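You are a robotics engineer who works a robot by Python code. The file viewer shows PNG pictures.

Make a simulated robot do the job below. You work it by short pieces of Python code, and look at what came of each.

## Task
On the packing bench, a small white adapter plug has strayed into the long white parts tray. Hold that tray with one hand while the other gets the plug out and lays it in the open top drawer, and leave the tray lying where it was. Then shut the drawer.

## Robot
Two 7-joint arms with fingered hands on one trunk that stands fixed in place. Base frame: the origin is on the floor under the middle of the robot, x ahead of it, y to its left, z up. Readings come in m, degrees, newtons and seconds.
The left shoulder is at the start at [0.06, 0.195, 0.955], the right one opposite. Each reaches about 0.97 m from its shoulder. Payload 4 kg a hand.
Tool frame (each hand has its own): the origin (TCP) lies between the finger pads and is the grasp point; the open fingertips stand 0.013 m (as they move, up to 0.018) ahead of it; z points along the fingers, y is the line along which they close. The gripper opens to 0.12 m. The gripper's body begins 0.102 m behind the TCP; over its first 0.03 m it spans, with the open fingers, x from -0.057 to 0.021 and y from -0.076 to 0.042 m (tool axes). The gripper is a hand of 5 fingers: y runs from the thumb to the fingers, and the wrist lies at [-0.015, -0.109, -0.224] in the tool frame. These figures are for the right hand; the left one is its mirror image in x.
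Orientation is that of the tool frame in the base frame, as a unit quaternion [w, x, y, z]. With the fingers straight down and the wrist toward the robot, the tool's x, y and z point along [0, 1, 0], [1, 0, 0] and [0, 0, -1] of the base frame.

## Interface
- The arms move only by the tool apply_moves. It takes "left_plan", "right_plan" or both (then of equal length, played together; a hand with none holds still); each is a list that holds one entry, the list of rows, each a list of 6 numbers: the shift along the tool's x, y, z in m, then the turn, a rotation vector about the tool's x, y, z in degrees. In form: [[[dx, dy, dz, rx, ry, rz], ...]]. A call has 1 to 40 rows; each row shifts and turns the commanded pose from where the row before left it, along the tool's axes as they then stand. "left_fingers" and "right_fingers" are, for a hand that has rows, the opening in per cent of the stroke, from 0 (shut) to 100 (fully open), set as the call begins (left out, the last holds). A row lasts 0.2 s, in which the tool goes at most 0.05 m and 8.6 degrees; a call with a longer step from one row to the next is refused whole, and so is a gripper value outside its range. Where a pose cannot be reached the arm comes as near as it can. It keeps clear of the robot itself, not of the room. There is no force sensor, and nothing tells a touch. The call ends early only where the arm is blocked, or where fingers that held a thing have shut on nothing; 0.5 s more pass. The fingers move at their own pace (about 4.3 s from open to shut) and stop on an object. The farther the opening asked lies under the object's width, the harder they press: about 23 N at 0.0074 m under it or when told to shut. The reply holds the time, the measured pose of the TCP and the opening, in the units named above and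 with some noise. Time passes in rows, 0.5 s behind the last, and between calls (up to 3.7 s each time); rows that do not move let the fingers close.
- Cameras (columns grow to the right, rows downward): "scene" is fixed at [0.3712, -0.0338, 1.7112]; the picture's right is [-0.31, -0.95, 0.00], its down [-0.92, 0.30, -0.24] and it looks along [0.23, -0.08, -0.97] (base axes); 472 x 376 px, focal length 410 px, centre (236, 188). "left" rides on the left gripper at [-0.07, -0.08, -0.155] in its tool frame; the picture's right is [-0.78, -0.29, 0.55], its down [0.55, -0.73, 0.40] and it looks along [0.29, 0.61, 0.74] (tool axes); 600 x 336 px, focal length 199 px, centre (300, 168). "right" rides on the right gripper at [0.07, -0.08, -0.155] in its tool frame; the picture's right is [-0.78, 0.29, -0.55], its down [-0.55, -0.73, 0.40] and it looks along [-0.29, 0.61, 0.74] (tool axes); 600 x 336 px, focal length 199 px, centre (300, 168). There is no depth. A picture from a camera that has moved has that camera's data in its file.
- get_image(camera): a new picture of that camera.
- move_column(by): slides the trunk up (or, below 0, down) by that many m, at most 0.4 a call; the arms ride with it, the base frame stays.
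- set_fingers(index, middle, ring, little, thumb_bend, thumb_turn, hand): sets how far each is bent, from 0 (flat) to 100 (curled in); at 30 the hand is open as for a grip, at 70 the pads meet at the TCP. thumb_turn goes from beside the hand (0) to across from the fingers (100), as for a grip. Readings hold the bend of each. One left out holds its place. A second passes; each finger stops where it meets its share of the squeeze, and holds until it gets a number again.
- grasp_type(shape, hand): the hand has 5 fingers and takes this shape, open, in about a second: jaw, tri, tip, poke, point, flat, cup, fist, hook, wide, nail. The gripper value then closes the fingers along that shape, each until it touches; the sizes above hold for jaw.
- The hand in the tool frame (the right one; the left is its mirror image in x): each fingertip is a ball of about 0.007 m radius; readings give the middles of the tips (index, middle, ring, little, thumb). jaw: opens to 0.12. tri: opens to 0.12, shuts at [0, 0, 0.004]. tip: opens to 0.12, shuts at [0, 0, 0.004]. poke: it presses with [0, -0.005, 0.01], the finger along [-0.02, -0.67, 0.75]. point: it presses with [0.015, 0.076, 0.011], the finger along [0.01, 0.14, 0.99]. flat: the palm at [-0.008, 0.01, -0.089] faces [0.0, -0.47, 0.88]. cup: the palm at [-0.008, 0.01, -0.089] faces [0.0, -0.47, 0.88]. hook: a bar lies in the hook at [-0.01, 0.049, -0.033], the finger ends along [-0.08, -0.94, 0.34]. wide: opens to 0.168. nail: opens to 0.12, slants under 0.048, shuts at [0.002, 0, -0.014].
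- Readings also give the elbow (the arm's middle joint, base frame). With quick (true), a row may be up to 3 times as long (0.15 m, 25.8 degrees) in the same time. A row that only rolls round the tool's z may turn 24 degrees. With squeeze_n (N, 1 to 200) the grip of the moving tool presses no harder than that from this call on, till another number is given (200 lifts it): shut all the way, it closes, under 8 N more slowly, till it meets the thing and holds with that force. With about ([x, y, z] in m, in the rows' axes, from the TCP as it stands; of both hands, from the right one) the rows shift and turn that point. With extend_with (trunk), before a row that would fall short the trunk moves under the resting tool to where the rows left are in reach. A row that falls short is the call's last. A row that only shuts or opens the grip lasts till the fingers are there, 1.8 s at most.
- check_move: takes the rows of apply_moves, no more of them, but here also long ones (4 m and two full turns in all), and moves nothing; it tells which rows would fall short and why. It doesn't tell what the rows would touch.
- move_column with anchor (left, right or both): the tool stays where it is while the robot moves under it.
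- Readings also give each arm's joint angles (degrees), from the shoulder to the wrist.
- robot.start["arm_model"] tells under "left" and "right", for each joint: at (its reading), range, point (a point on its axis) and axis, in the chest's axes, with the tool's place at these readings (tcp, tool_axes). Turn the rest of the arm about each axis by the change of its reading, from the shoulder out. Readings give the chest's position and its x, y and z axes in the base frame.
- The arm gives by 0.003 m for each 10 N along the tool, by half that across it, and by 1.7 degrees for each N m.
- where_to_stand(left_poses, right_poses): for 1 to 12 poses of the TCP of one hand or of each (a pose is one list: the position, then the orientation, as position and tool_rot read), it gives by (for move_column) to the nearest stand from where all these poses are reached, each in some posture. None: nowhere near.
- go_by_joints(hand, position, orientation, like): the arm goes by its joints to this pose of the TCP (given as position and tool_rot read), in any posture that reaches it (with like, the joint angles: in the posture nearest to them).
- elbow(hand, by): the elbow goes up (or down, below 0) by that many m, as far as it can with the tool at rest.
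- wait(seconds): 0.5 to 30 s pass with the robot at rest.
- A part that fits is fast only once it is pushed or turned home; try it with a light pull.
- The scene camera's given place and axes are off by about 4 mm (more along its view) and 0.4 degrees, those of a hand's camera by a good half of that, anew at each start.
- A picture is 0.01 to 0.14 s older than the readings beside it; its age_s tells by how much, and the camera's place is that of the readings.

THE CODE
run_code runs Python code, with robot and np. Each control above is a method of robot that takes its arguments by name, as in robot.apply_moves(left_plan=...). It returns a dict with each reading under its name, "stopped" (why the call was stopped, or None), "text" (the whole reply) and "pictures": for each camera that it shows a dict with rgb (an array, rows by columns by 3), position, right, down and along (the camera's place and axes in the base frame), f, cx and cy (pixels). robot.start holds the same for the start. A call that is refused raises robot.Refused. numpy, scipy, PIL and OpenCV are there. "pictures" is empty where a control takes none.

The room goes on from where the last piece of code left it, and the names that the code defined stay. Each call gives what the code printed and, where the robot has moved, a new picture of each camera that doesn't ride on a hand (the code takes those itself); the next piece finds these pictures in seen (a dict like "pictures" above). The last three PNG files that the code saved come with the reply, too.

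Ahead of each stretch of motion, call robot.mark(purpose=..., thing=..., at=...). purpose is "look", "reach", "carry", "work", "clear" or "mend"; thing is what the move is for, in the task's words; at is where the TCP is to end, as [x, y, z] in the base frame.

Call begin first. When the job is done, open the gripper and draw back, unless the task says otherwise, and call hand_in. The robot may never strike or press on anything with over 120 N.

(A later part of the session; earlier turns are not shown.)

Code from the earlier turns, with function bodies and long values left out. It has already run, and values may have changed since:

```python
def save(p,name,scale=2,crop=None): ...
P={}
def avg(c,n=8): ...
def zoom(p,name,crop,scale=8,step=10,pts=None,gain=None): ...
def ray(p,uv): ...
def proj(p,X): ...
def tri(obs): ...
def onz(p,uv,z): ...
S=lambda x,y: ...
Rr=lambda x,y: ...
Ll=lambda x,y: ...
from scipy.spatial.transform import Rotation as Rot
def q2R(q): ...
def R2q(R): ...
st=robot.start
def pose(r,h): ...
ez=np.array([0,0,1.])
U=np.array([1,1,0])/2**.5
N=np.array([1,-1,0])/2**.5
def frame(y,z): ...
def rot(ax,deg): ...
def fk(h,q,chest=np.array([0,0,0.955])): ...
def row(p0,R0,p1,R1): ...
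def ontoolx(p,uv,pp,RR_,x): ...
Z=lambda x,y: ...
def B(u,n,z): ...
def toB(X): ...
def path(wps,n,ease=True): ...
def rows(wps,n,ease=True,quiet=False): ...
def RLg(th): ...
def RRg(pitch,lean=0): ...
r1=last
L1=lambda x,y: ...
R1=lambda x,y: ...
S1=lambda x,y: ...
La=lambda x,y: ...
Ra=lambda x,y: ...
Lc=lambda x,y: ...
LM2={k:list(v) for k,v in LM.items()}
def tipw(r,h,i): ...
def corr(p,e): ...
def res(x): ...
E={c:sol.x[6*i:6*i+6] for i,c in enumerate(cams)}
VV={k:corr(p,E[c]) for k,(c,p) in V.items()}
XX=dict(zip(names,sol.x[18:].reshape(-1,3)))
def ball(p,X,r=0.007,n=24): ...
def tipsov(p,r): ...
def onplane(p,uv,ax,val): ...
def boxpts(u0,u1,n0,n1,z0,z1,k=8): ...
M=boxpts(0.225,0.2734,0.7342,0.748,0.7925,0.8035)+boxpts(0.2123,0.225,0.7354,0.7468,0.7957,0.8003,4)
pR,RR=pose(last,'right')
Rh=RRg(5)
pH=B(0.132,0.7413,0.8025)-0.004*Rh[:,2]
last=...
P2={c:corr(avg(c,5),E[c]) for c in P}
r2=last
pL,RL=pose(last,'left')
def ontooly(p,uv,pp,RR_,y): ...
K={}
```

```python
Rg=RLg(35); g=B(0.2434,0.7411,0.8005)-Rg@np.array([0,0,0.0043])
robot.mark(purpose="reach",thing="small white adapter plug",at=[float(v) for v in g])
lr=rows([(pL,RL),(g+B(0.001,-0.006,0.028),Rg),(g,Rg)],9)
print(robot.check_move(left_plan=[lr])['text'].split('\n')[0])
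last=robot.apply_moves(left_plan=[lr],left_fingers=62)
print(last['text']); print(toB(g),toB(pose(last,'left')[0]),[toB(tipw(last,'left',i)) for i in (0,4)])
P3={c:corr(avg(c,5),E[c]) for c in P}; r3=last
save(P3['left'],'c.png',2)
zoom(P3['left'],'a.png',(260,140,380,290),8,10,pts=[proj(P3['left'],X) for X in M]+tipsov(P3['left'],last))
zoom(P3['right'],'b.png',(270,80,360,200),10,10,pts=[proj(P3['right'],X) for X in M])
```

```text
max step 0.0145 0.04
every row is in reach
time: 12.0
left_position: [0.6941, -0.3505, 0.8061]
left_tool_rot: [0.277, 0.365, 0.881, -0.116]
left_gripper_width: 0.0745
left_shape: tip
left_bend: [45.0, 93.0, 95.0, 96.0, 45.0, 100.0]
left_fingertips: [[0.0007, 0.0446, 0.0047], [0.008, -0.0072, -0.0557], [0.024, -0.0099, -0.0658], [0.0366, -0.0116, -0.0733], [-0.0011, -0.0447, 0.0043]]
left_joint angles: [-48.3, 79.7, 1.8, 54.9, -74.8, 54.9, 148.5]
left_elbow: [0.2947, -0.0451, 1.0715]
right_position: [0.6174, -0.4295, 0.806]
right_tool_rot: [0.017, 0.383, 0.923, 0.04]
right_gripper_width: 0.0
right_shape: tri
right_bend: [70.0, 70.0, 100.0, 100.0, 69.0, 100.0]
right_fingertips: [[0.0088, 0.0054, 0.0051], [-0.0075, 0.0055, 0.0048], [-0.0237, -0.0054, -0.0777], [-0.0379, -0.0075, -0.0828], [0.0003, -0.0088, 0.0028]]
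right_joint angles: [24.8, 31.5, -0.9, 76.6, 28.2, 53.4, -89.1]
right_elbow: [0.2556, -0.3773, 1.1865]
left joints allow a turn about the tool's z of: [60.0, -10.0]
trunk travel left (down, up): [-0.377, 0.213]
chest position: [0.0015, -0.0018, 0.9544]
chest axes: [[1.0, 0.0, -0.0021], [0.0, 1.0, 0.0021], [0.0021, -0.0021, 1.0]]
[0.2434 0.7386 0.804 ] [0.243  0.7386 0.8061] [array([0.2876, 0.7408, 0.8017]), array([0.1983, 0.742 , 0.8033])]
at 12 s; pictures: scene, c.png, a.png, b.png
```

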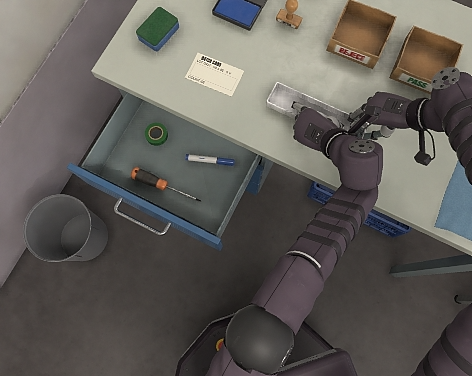

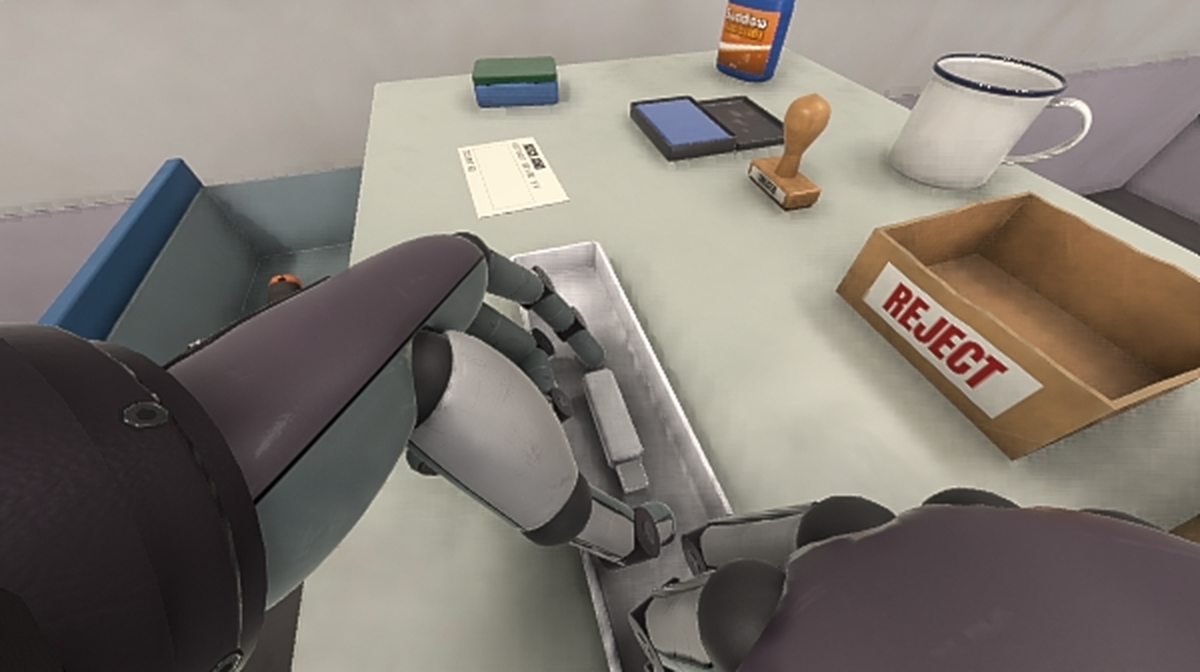

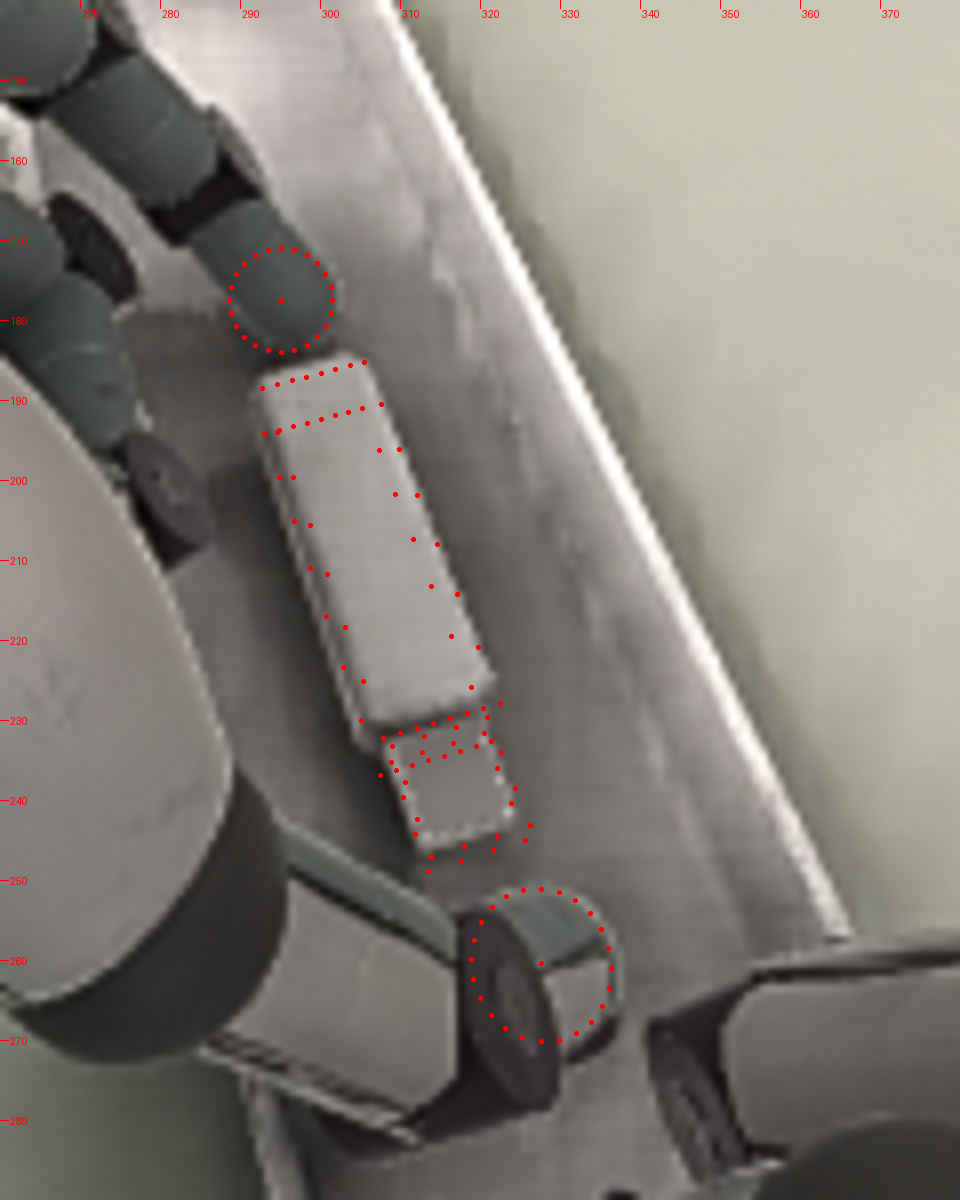

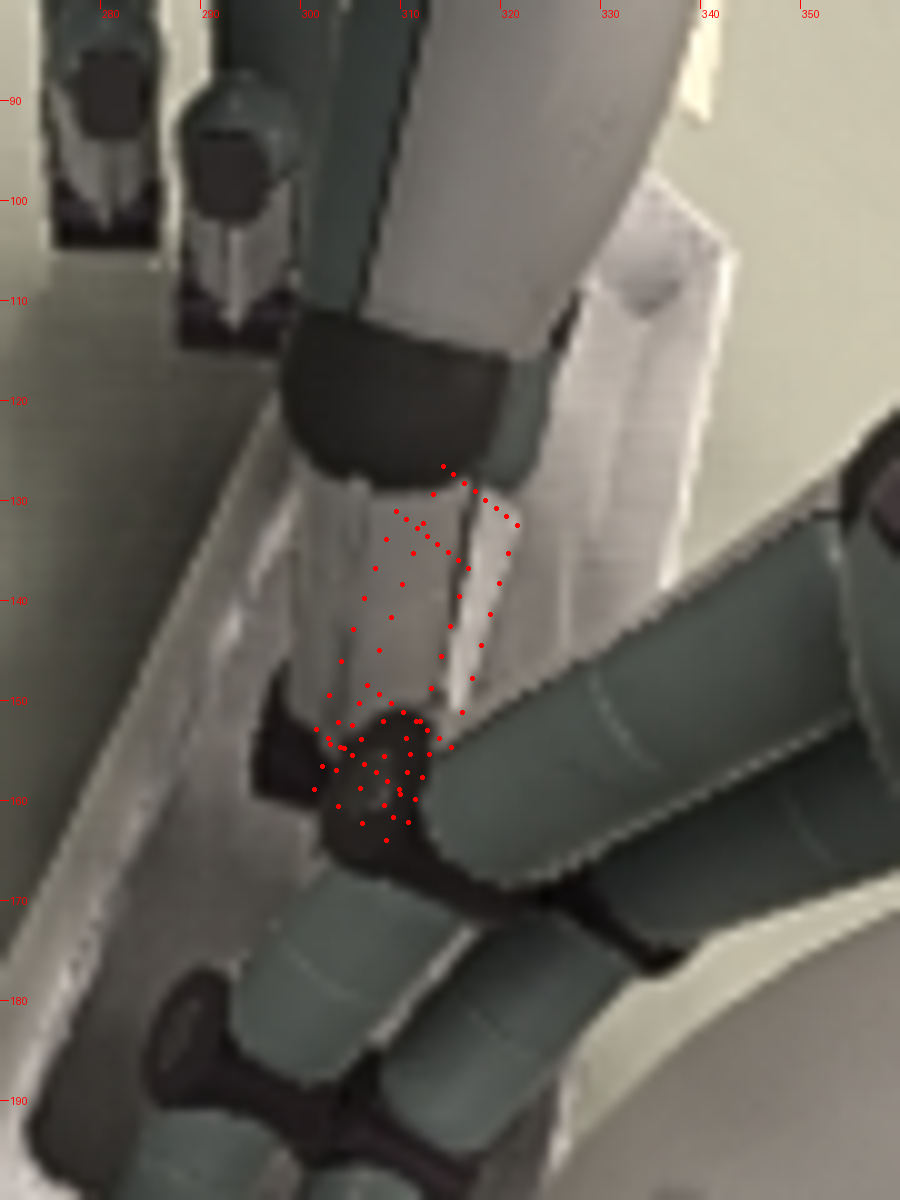

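```python
def camR(p): return np.column_stack([p['right'],p['down'],p['along']])
pL2,RL2=pose(r2,'left')
oc=RL2.T@(P2['left']['position']-pL2); Rc=RL2.T@camR(P2['left'])
def tcp_from_cam(p):
    R=camR(p)@Rc.T; return p['position']-R@oc,R
for i in range(3):
    p=corr(robot.get_image(camera='left')['pictures']['left'],E['left']); a,b=tcp_from_cam(p); print(toB(a),toB(np.degrees(Rot.from_matrix(b@Rg.T).as_rotvec())))
for r in (st,r1,r2,r3):
    a,b,_=fk('left',r['left_joint angles'],np.zeros(3)); C=np.array(r['chest axes']).T
    print(toB(C@a+r['chest position'])-toB(pose(r,'left')[0]))
L3=lambda x,y:(P3['left'],(260+x/8,140+y/8))
for k,o in [('plug_nl',L3(252,373)),('plug_fl',L3(362,347)),('plug_nr',L3(372,728)),('plug_fr',L3(499,690)),('con_nr',L3(421,852)),('con_fr',L3(517,825))]:
    v=[x for x in LM2[k] if x[0]=='l1'][0]
    X,e=tri([o,(VV['l1'],np.array(v[1])+[-0.3,-0.5])]); print(k,toB(X),e,toB(onz(*o,XX[k][2])))
zoom(P3['scene'],'a.png',(255,60,435,190),7,10)
zoom(P3['left'],'b.png',(270,220,400,336),9,10,gain=(0,170))
```

```text
[0.2446 0.7384 0.8059] [-0.109  -0.1783  0.079 ]
[0.2446 0.7384 0.8059] [-0.109  -0.1783  0.079 ]
[0.2446 0.7384 0.8059] [-0.109  -0.1783  0.079 ]
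[-0.0019 -0.0003  0.0022]
[-0.0015 -0.0017  0.0011]
[-0.0014 -0.0017  0.001 ]
[-0.0014 -0.0009  0.0018]
plug_nl [0.2724 0.7327 0.809 ] [[0.0, -0.0], [-0.0, 0.0]] [0.2756 0.7334 0.8042]
plug_fl [0.2734 0.7475 0.8069] [[-0.1, 0.1], [0.1, -0.1]] [0.2748 0.7481 0.805 ]
plug_nr [0.226  0.733  0.8042] [[-0.2, 0.4], [0.2, -0.3]] [0.2267 0.7335 0.8029]
plug_fr [0.2254 0.7477 0.8059] [[-0.1, 0.2], [0.1, -0.2]] [0.2259 0.7481 0.805 ]
con_nr [0.2123 0.7341 0.8033] [[0.0, -0.0], [-0.0, 0.0]] [0.2133 0.7346 0.7998]
con_fr [0.2122 0.7452 0.8032] [[0.2, -0.4], [-0.1, 0.4]] [0.2128 0.7455 0.8003]
at 12 s; pictures: a.png, b.png
```

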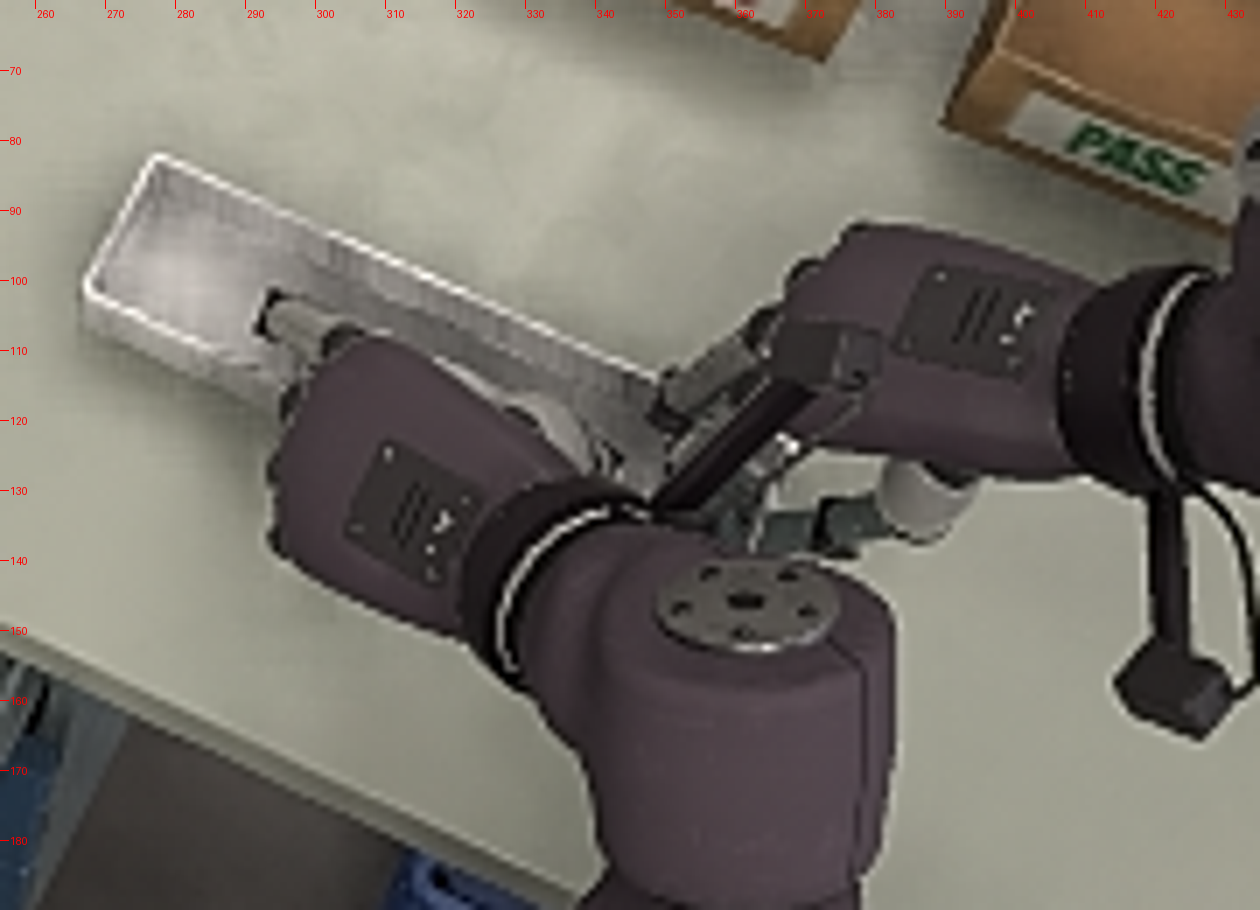

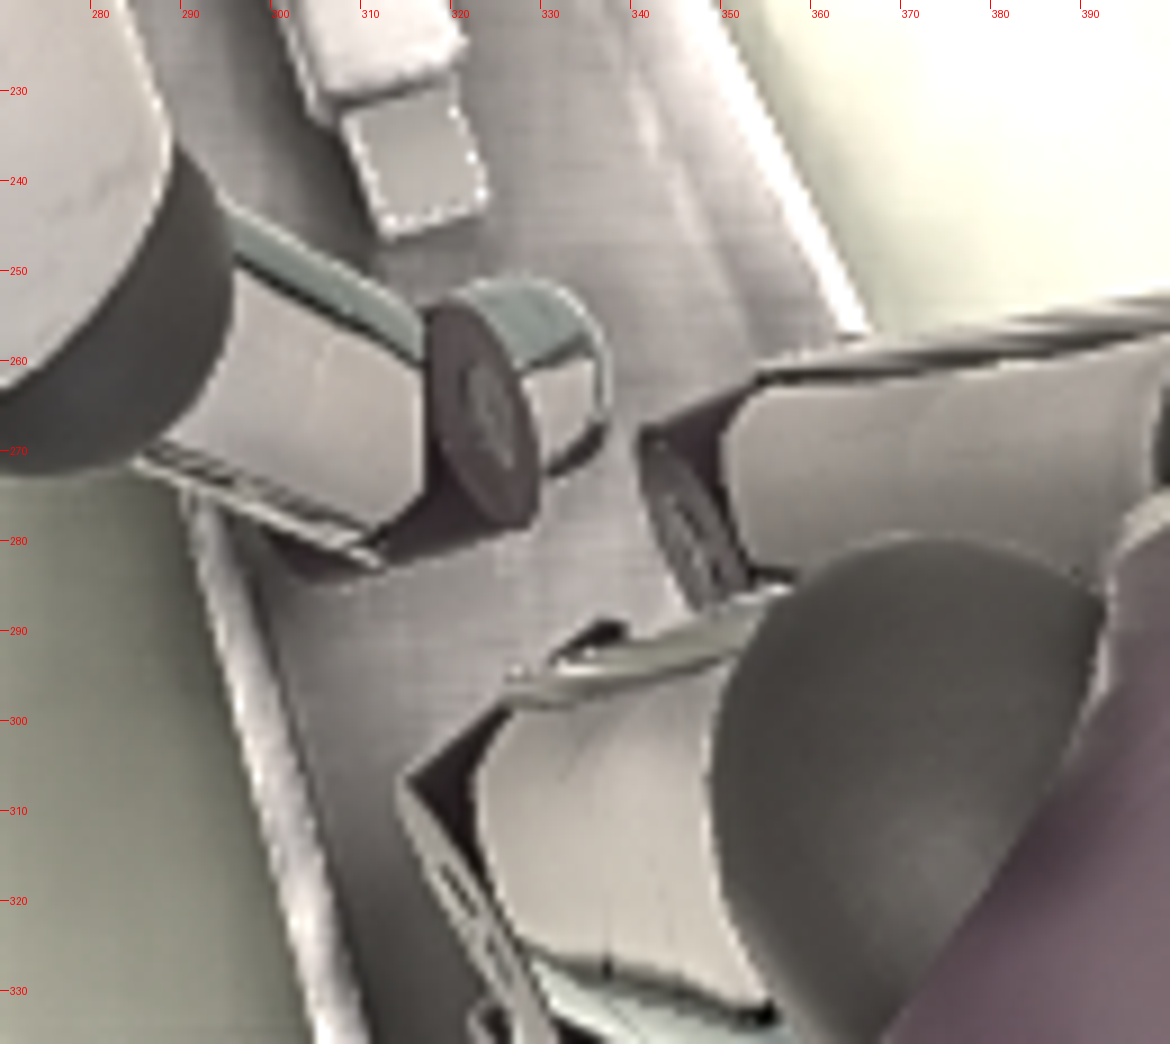

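```python
pL,RL=pose(last,'left')
last=robot.apply_moves(left_plan=[[row(pL,RL,pL+B(-0.0005,-0.0018,0),RL)]+[[0]*6]*5],left_fingers=0,squeeze_n=7)
print(last['text']); print(toB(pose(last,'left')[0]),[toB(tipw(last,'left',i)) for i in (0,4)])
P4={c:corr(avg(c,5),E[c]) for c in P}; r4=last
zoom(P4['left'],'a.png',(260,140,380,290),8,10,gain=(0,200))
zoom(P4['right'],'b.png',(270,80,360,200),8,10)
```

```text
time: 13.8
left_position: [0.6931, -0.3498, 0.8063]
left_tool_rot: [0.279, 0.366, 0.88, -0.117]
left_gripper_width: 0.0565
left_shape: tip
left_bend: [52.0, 98.0, 99.0, 100.0, 51.0, 100.0]
left_fingertips: [[0.0008, 0.0337, 0.0045], [0.0082, -0.0079, -0.0643], [0.024, -0.0091, -0.0741], [0.0368, -0.0092, -0.0798], [-0.001, -0.0381, 0.0044]]
left_joint angles: [-47.5, 79.4, 3.2, 55.9, -76.8, 55.4, 149.5]
left_elbow: [0.2985, -0.0402, 1.0741]
right_position: [0.6173, -0.4295, 0.8063]
right_tool_rot: [0.016, 0.383, 0.923, 0.04]
right_gripper_width: 0.0
right_shape: tri
right_bend: [70.0, 70.0, 100.0, 100.0, 69.0, 100.0]
right_fingertips: [[0.0081, 0.0047, 0.0051], [-0.0075, 0.0055, 0.0048], [-0.0237, -0.0054, -0.0777], [-0.0378, -0.0071, -0.0847], [0.0015, -0.0098, 0.0032]]
right_joint angles: [24.9, 31.6, -0.8, 76.5, 28.3, 53.3, -89.2]
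right_elbow: [0.2552, -0.3777, 1.1866]
left joints allow a turn about the tool's z of: [60.0, -10.0]
trunk travel left (down, up): [-0.377, 0.213]
chest position: [0.0015, -0.0022, 0.9545]
chest axes: [[1.0, 0.0, -0.0021], [0.0, 1.0, 0.002], [0.0021, -0.002, 1.0]]
[0.2427 0.7374 0.8063] [array([0.2764, 0.7395, 0.8021]), array([0.2046, 0.7407, 0.8033])]
at 14 s; pictures: scene, a.png, b.png
```

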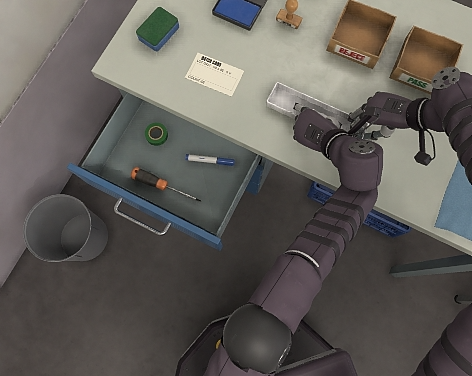

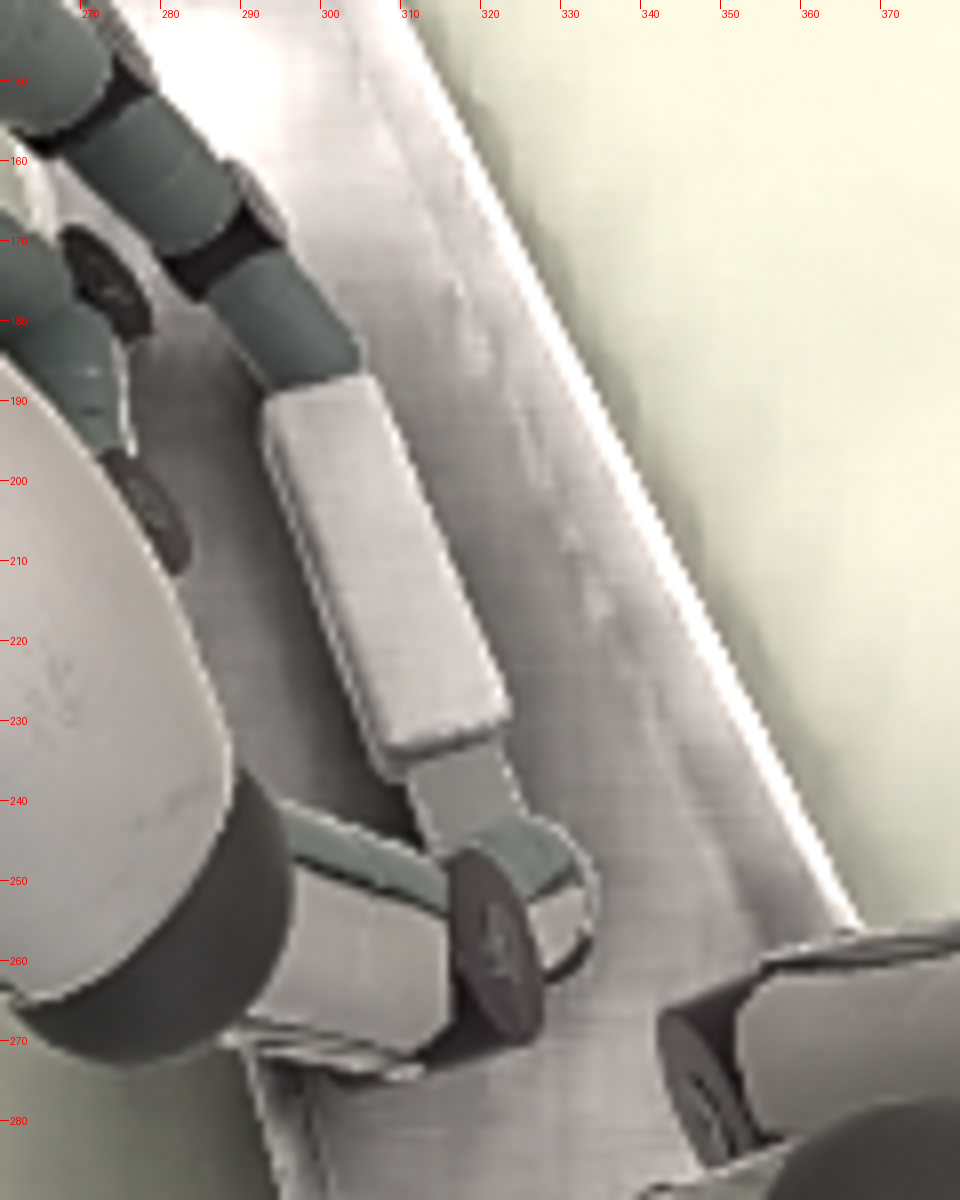

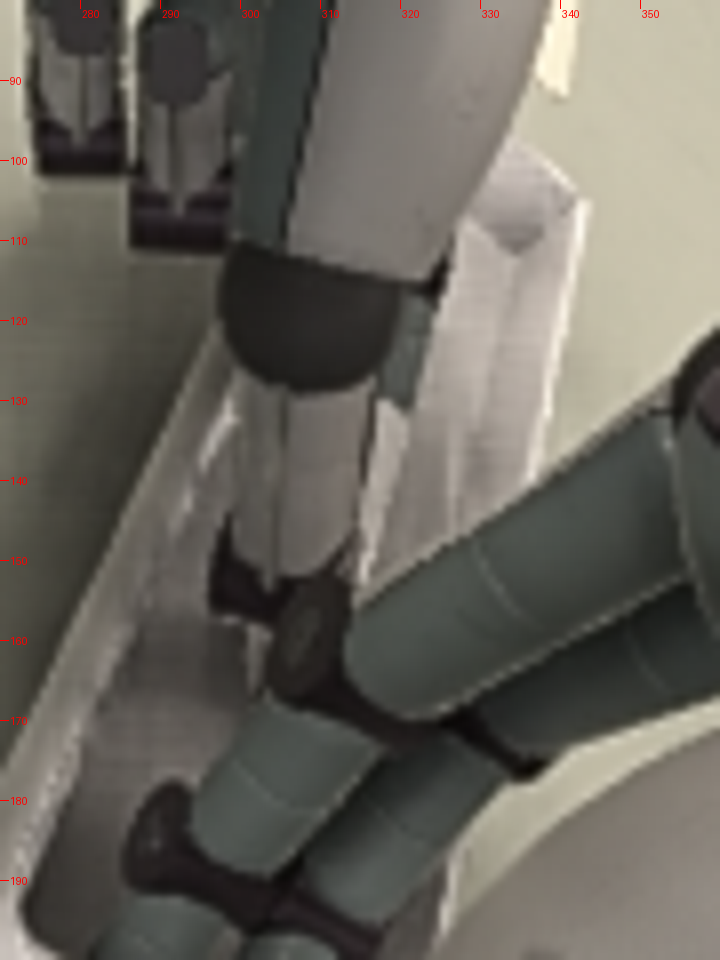

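```python
pL,RL=pose(last,'left')
robot.mark(purpose="carry",thing="small white adapter plug",at=[float(v) for v in B(0.50,0.515,0.632)])
last=robot.apply_moves(left_plan=[rows([(pL,RL),(pL+B(0.001,0,0.015),RL),(pL+B(0.006,-0.003,0.034),RL)],6)])
print(last['stopped'],last['left_gripper_width'],last['left_fingertips'],last['left_joint angles']); print(toB(pose(last,'left')[0]),[toB(tipw(last,'left',i)) for i in (0,4)])
P5={c:corr(avg(c,5),E[c]) for c in P}; r5=last
zoom(P5['left'],'a.png',(260,140,380,290),8,10,gain=(0,220))
zoom(P5['right'],'b.png',(260,50,380,220),6,10)
```

```text
max step 0.0074 0.0
None 0.0491 [[0.0004, 0.0284, 0.0044], [0.0078, -0.0049, -0.0711], [0.0249, -0.0058, -0.0793], [0.0382, -0.0082, -0.0842], [-0.0002, -0.0344, 0.0039]] [-47.6, 76.1, 3.6, 57.0, -75.3, 56.5, 146.9]
[0.2491 0.7326 0.8381] [array([0.2775, 0.7348, 0.8342]), array([0.2147, 0.7351, 0.8351])]
at 16 s; pictures: scene, a.png, b.png
```

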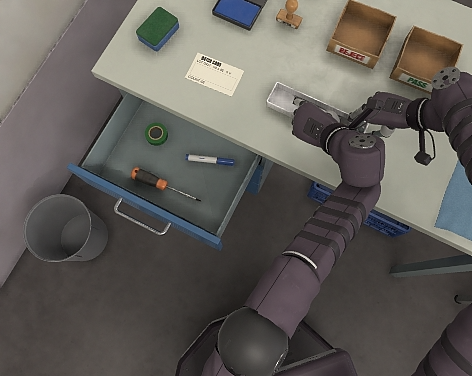

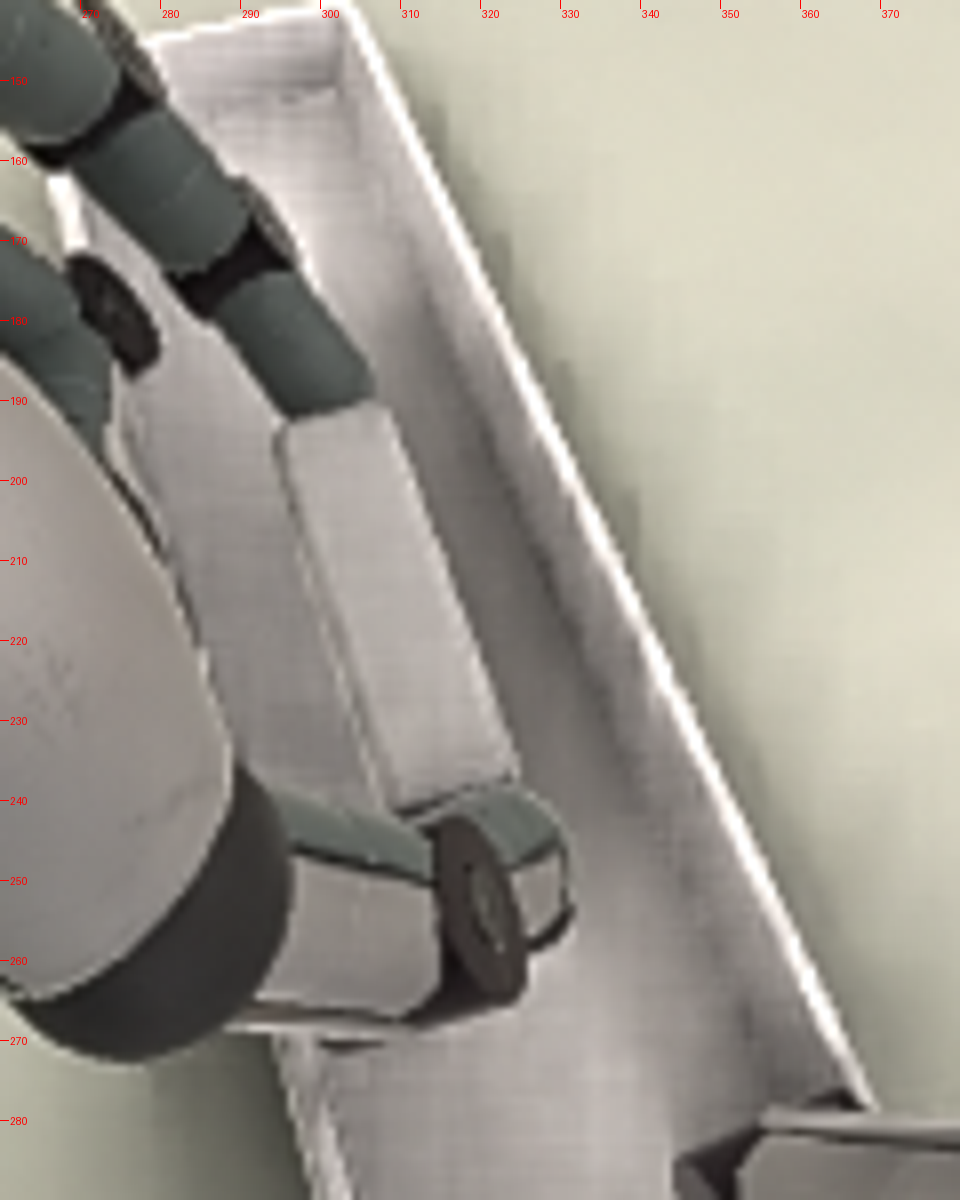

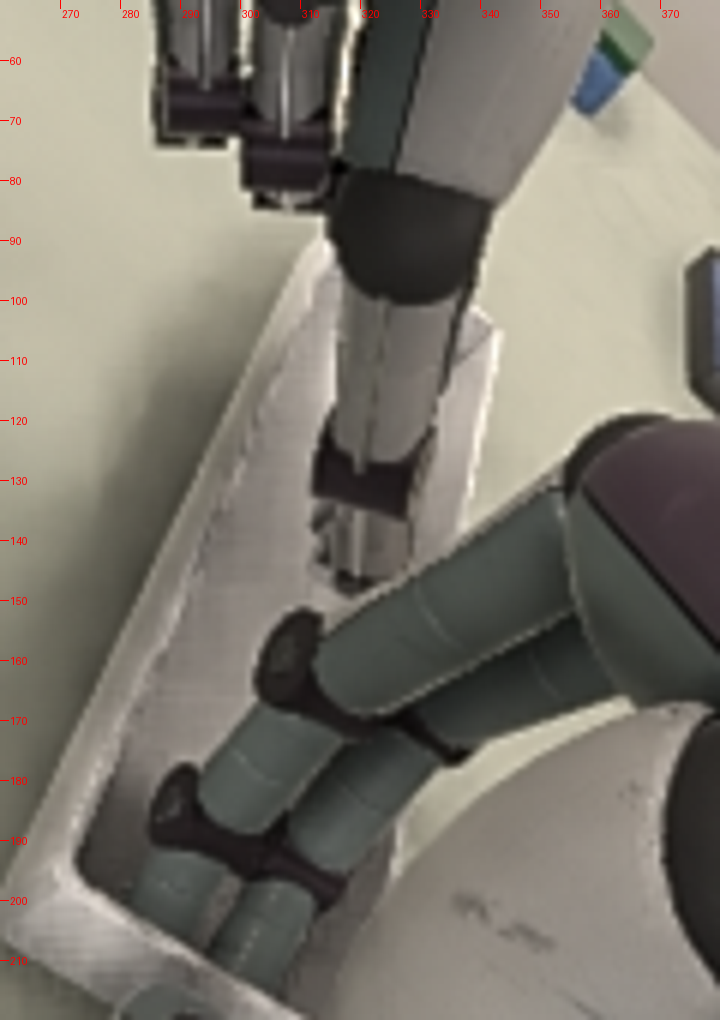

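```python
P6={c:corr(avg(c,6),E[c]) for c in ('left','right')}
pL,RL=pose(last,'left')
L5=lambda x,y:(260+x/8,140+y/8)
ti,tt=toB(tipw(last,'left',0)),toB(tipw(last,'left',4))
obs=[L5(283,424),L5(388,398),L5(396,817),L5(520,775)]
mod=np.array([[0.024,-0.0069,0],[0.024,0.0069,0],[-0.024,-0.0069,0],[-0.024,0.0069,0]])
for z in (0.826,0.830,0.834,0.838,0.842):
    X=np.array([toB(onz(P5['left'],o,z)) for o in obs]); print(z,X[:,:2].round(4).tolist(),np.linalg.norm(X[0]-X[1]).round(4),np.linalg.norm(X[2]-X[3]).round(4))
X=np.array([toB(onz(P5['left'],o,0.838)) for o in obs]).mean(0)
M2=[m+B(X[0]-0.2492,X[1]-0.7411,0.838-0.8035) for m in M]
zoom(P6['left'],'a.png',(275,170,345,275),11,10,gain=(0,220),pts=[proj(P6['left'],m) for m in M2])
zoom(P6['right'],'b.png',(295,95,350,160),16,10,gain=(0,200),pts=[proj(P6['right'],m) for m in M2])
zoom(P6['right'],'c.png',(295,95,350,160),16,10,gain=(0,200))
print(np.abs(P6['left']['rgb']-P5['left']['rgb'])[180:270,285:335].mean())
```

```text
0.826 [[0.2791, 0.7329], [0.2789, 0.7477], [0.2251, 0.7304], [0.2255, 0.7455]] 0.0148 0.0152
0.83 [[0.2766, 0.7322], [0.2764, 0.7467], [0.2238, 0.7298], [0.2242, 0.7446]] 0.0144 0.0148
0.834 [[0.2741, 0.7316], [0.2739, 0.7457], [0.2226, 0.7292], [0.2229, 0.7437]] 0.0141 0.0145
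0.838 [[0.2716, 0.7309], [0.2714, 0.7447], [0.2213, 0.7286], [0.2216, 0.7427]] 0.0138 0.0142
0.842 [[0.2692, 0.7303], [0.269, 0.7437], [0.22, 0.728], [0.2203, 0.7418]] 0.0135 0.0138
4.233192592592593
at 16 s; pictures: a.png, b.png, c.png
```

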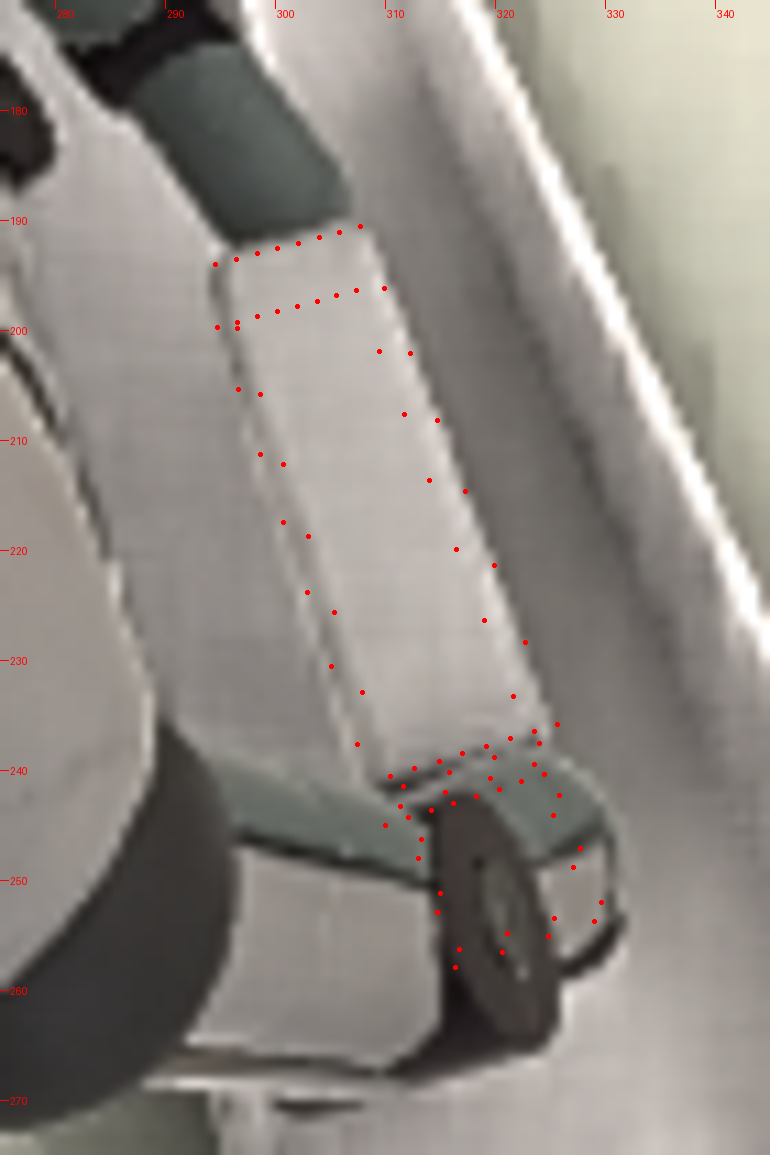

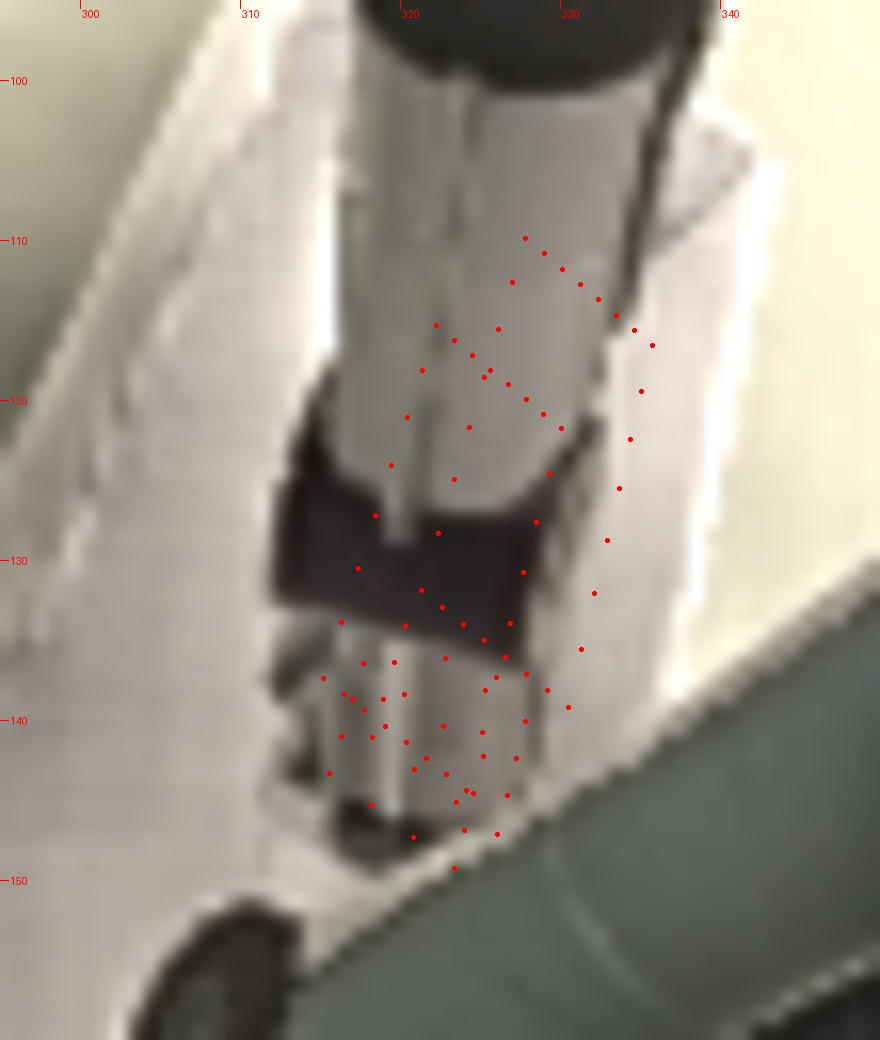

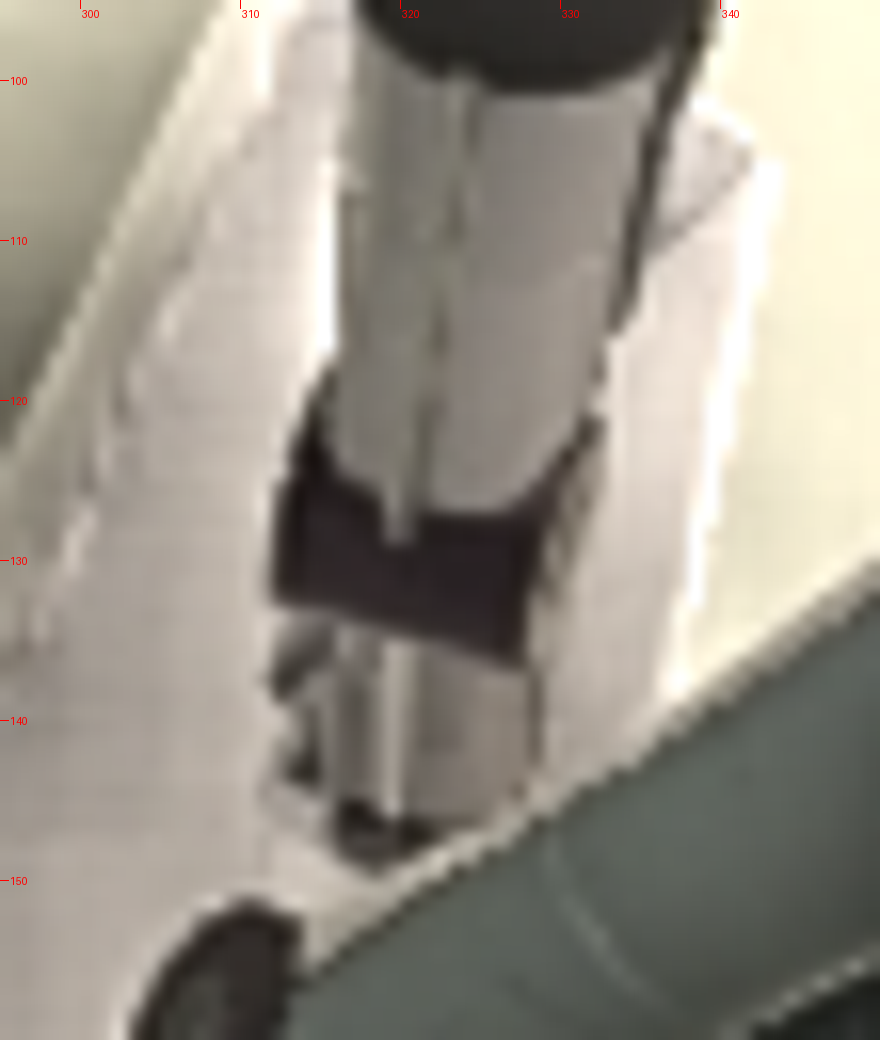

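```python
print(r4['time'],r5['time'])
for nm,o,z in [('marker l',S(652,584),0.626),('marker r',S(900,612),0.626),('sd handle r',S(560,730),0.632),('side wall r',S(815,975),0.715),('side wall r2',S(1012,575),0.715)]:
    print(nm,toB(onz(VV['scene'],o[1],z)))
print('side top',toB(tri([(VV['scene'],S(812,972)[1]),(VV['right'],Rr(364,928)[1])])[0]))
pL,RL=pose(last,'left')
Rd=RLg(20); pD=B(0.50,0.512,0.6285)-Rd@np.array([0,0,0.004])
wp=[(pL,RL),(B(0.30,0.705,0.852),RLg(33)),(B(0.43,0.605,0.852),RLg(26)),(B(0.492,0.522,0.80),RLg(20)),(B(0.50,0.5106,0.74),Rd),(pD+0.03*ez,Rd)]
lr=rows(wp,24)
print(robot.check_move(left_plan=[lr+[row(pD+0.03*ez,Rd,pD,Rd)]])['text'].split('\n')[0])
pp,RRs=path(wp,24)
for p,R in zip(pp,RRs): print(toB(p),toB(p+R@[-0.085,-0.085,-0.16]),toB(p+R@[0.058,-0.05,-0.144]))
```

```text
13.8 15.7
marker l [0.5267 0.5485 0.626 ]
marker r [0.3962 0.5958 0.626 ]
sd handle r [0.5301 0.4514 0.632 ]
side wall r [0.3373 0.3866 0.715 ]
side wall r2 [0.3411 0.6137 0.715 ]
side top [0.3381 0.3861 0.7282]
max step 0.0299 1.37
every row is in reach
[0.2491 0.7326 0.8381] [0.1643 0.711  1.0181] [0.1989 0.6028 0.9231]
[0.2566 0.729  0.8407] [0.1717 0.7081 1.0208] [0.2064 0.5995 0.9263]
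[0.2665 0.7239 0.8444] [0.1817 0.7042 1.0245] [0.2164 0.595  0.9308]
[0.2788 0.7174 0.8485] [0.1938 0.6991 1.0287] [0.2287 0.5891 0.9359]
[0.2929 0.7093 0.8515] [0.2079 0.6927 1.032 ] [0.2428 0.5819 0.9401]
[0.3085 0.6996 0.852 ] [0.2235 0.6851 1.0326] [0.2585 0.5732 0.9421]
[0.326  0.6883 0.852 ] [0.241  0.6766 1.0328] [0.276  0.5633 0.9441]
[0.345  0.6754 0.852 ] [0.26   0.6667 1.033 ] [0.295  0.5519 0.9462]
[0.3649 0.6611 0.852 ] [0.2799 0.6556 1.0331] [0.3149 0.5393 0.9483]
[0.385  0.6456 0.852 ] [0.3    0.6434 1.0332] [0.335  0.5256 0.9505]
[0.4047 0.6291 0.852 ] [0.3197 0.6304 1.0332] [0.3547 0.511  0.9528]
[0.4232 0.612  0.852 ] [0.3382 0.6168 1.0331] [0.3732 0.4959 0.9551]
[0.4403 0.5935 0.8505] [0.3553 0.6023 1.0315] [0.3903 0.4797 0.9562]
[0.4575 0.5714 0.8426] [0.3725 0.5846 1.0233] [0.4075 0.4602 0.9509]
[0.4733 0.5494 0.8296] [0.3883 0.5668 1.01  ] [0.4233 0.4408 0.9406]
[0.4854 0.5316 0.8141] [0.4004 0.5532 0.994 ] [0.4354 0.4256 0.9275]
[0.4925 0.5212 0.7981] [0.4075 0.5464 0.9776] [0.4425 0.4175 0.9136]
[0.4969 0.5151 0.7772] [0.4119 0.5403 0.9566] [0.4469 0.4114 0.8927]
[0.4995 0.5113 0.7533] [0.4145 0.5364 0.9327] [0.4495 0.4075 0.8687]
[0.5    0.5106 0.7322] [0.415  0.5358 0.9116] [0.45   0.4068 0.8476]
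[0.5    0.5106 0.7135] [0.415  0.5358 0.8929] [0.45   0.4068 0.829 ]
[0.5    0.5106 0.6969] [0.415  0.5358 0.8763] [0.45   0.4069 0.8123]
[0.5    0.5106 0.6826] [0.415  0.5358 0.862 ] [0.45   0.4069 0.798 ]
[0.5    0.5106 0.6709] [0.415  0.5358 0.8503] [0.45   0.4069 0.7864]
[0.5    0.5106 0.6623] [0.415  0.5358 0.8417] [0.45   0.4069 0.7777]
at 16 s; pictures: scene
```

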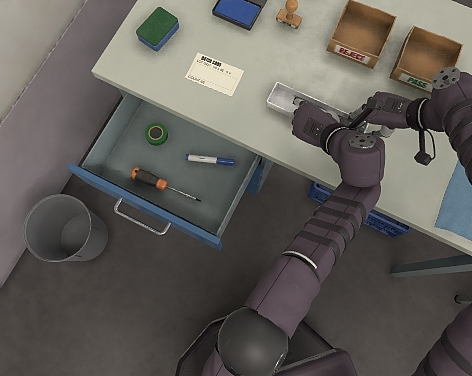

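```python
pD=B(0.493,0.513,0.6285)-Rd@np.array([0,0,0.004])
robot.mark(purpose="carry",thing="small white adapter plug",at=[float(v) for v in pD])
wp=[(pL,RL),(B(0.30,0.705,0.852),RLg(33)),(B(0.425,0.605,0.852),RLg(26)),(B(0.485,0.523,0.80),RLg(20)),(pD+0.11*ez,Rd),(pD+0.025*ez,Rd)]
last=robot.apply_moves(left_plan=[rows(wp,24)])
print(last['text']); print(toB(pose(last,'left')[0]),[toB(tipw(last,'left',i)) for i in (0,4)])
P7={c:corr(avg(c,5),E[c]) for c in P}; r7=last
save(P7['left'],'a.png',2.5); save(P7['right'],'b.png',2.5); save(P7['scene'],'c.png',2.5)
```

```text
max step 0.0296 1.39
time: 21.0
left_position: [0.7105, -0.0144, 0.657]
left_tool_rot: [0.162, 0.378, 0.909, -0.066]
left_gripper_width: 0.048
left_shape: tip
left_bend: [55.0, 100.0, 100.0, 100.0, 53.0, 100.0]
left_fingertips: [[0.0004, 0.0284, 0.0044], [0.0078, -0.0049, -0.0711], [0.0249, -0.0058, -0.0793], [0.0382, -0.0082, -0.0842], [-0.0005, -0.0349, 0.0038]]
left_joint angles: [-26.0, 61.2, -12.0, 100.1, -106.6, 33.9, 167.9]
left_elbow: [0.3592, 0.1154, 1.1319]
right_position: [0.6174, -0.4295, 0.8063]
right_tool_rot: [0.016, 0.384, 0.922, 0.04]
right_gripper_width: 0.0
right_shape: tri
right_bend: [70.0, 70.0, 100.0, 100.0, 69.0, 100.0]
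right_fingertips: [[0.0097, 0.0053, 0.0053], [-0.0075, 0.0055, 0.0048], [-0.0237, -0.0054, -0.0777], [-0.0378, -0.0071, -0.0847], [0.0016, -0.0087, 0.003]]
right_joint angles: [24.9, 31.5, -0.8, 76.5, 28.3, 53.4, -89.2]
right_elbow: [0.2555, -0.3742, 1.189]
left joints allow a turn about the tool's z of: [40.0, -100.0]
trunk travel left (down, up): [-0.377, 0.213]
chest position: [0.0029, -0.0013, 0.9534]
chest axes: [[1.0, 0.0, -0.0025], [0.0, 1.0, 0.0013], [0.0025, -0.0013, 1.0]]
[0.4922 0.5126 0.657 ] [array([0.5206, 0.5138, 0.6528]), array([0.4573, 0.5143, 0.6535])]
at 21 s; pictures: scene, a.png, b.png, c.png
```

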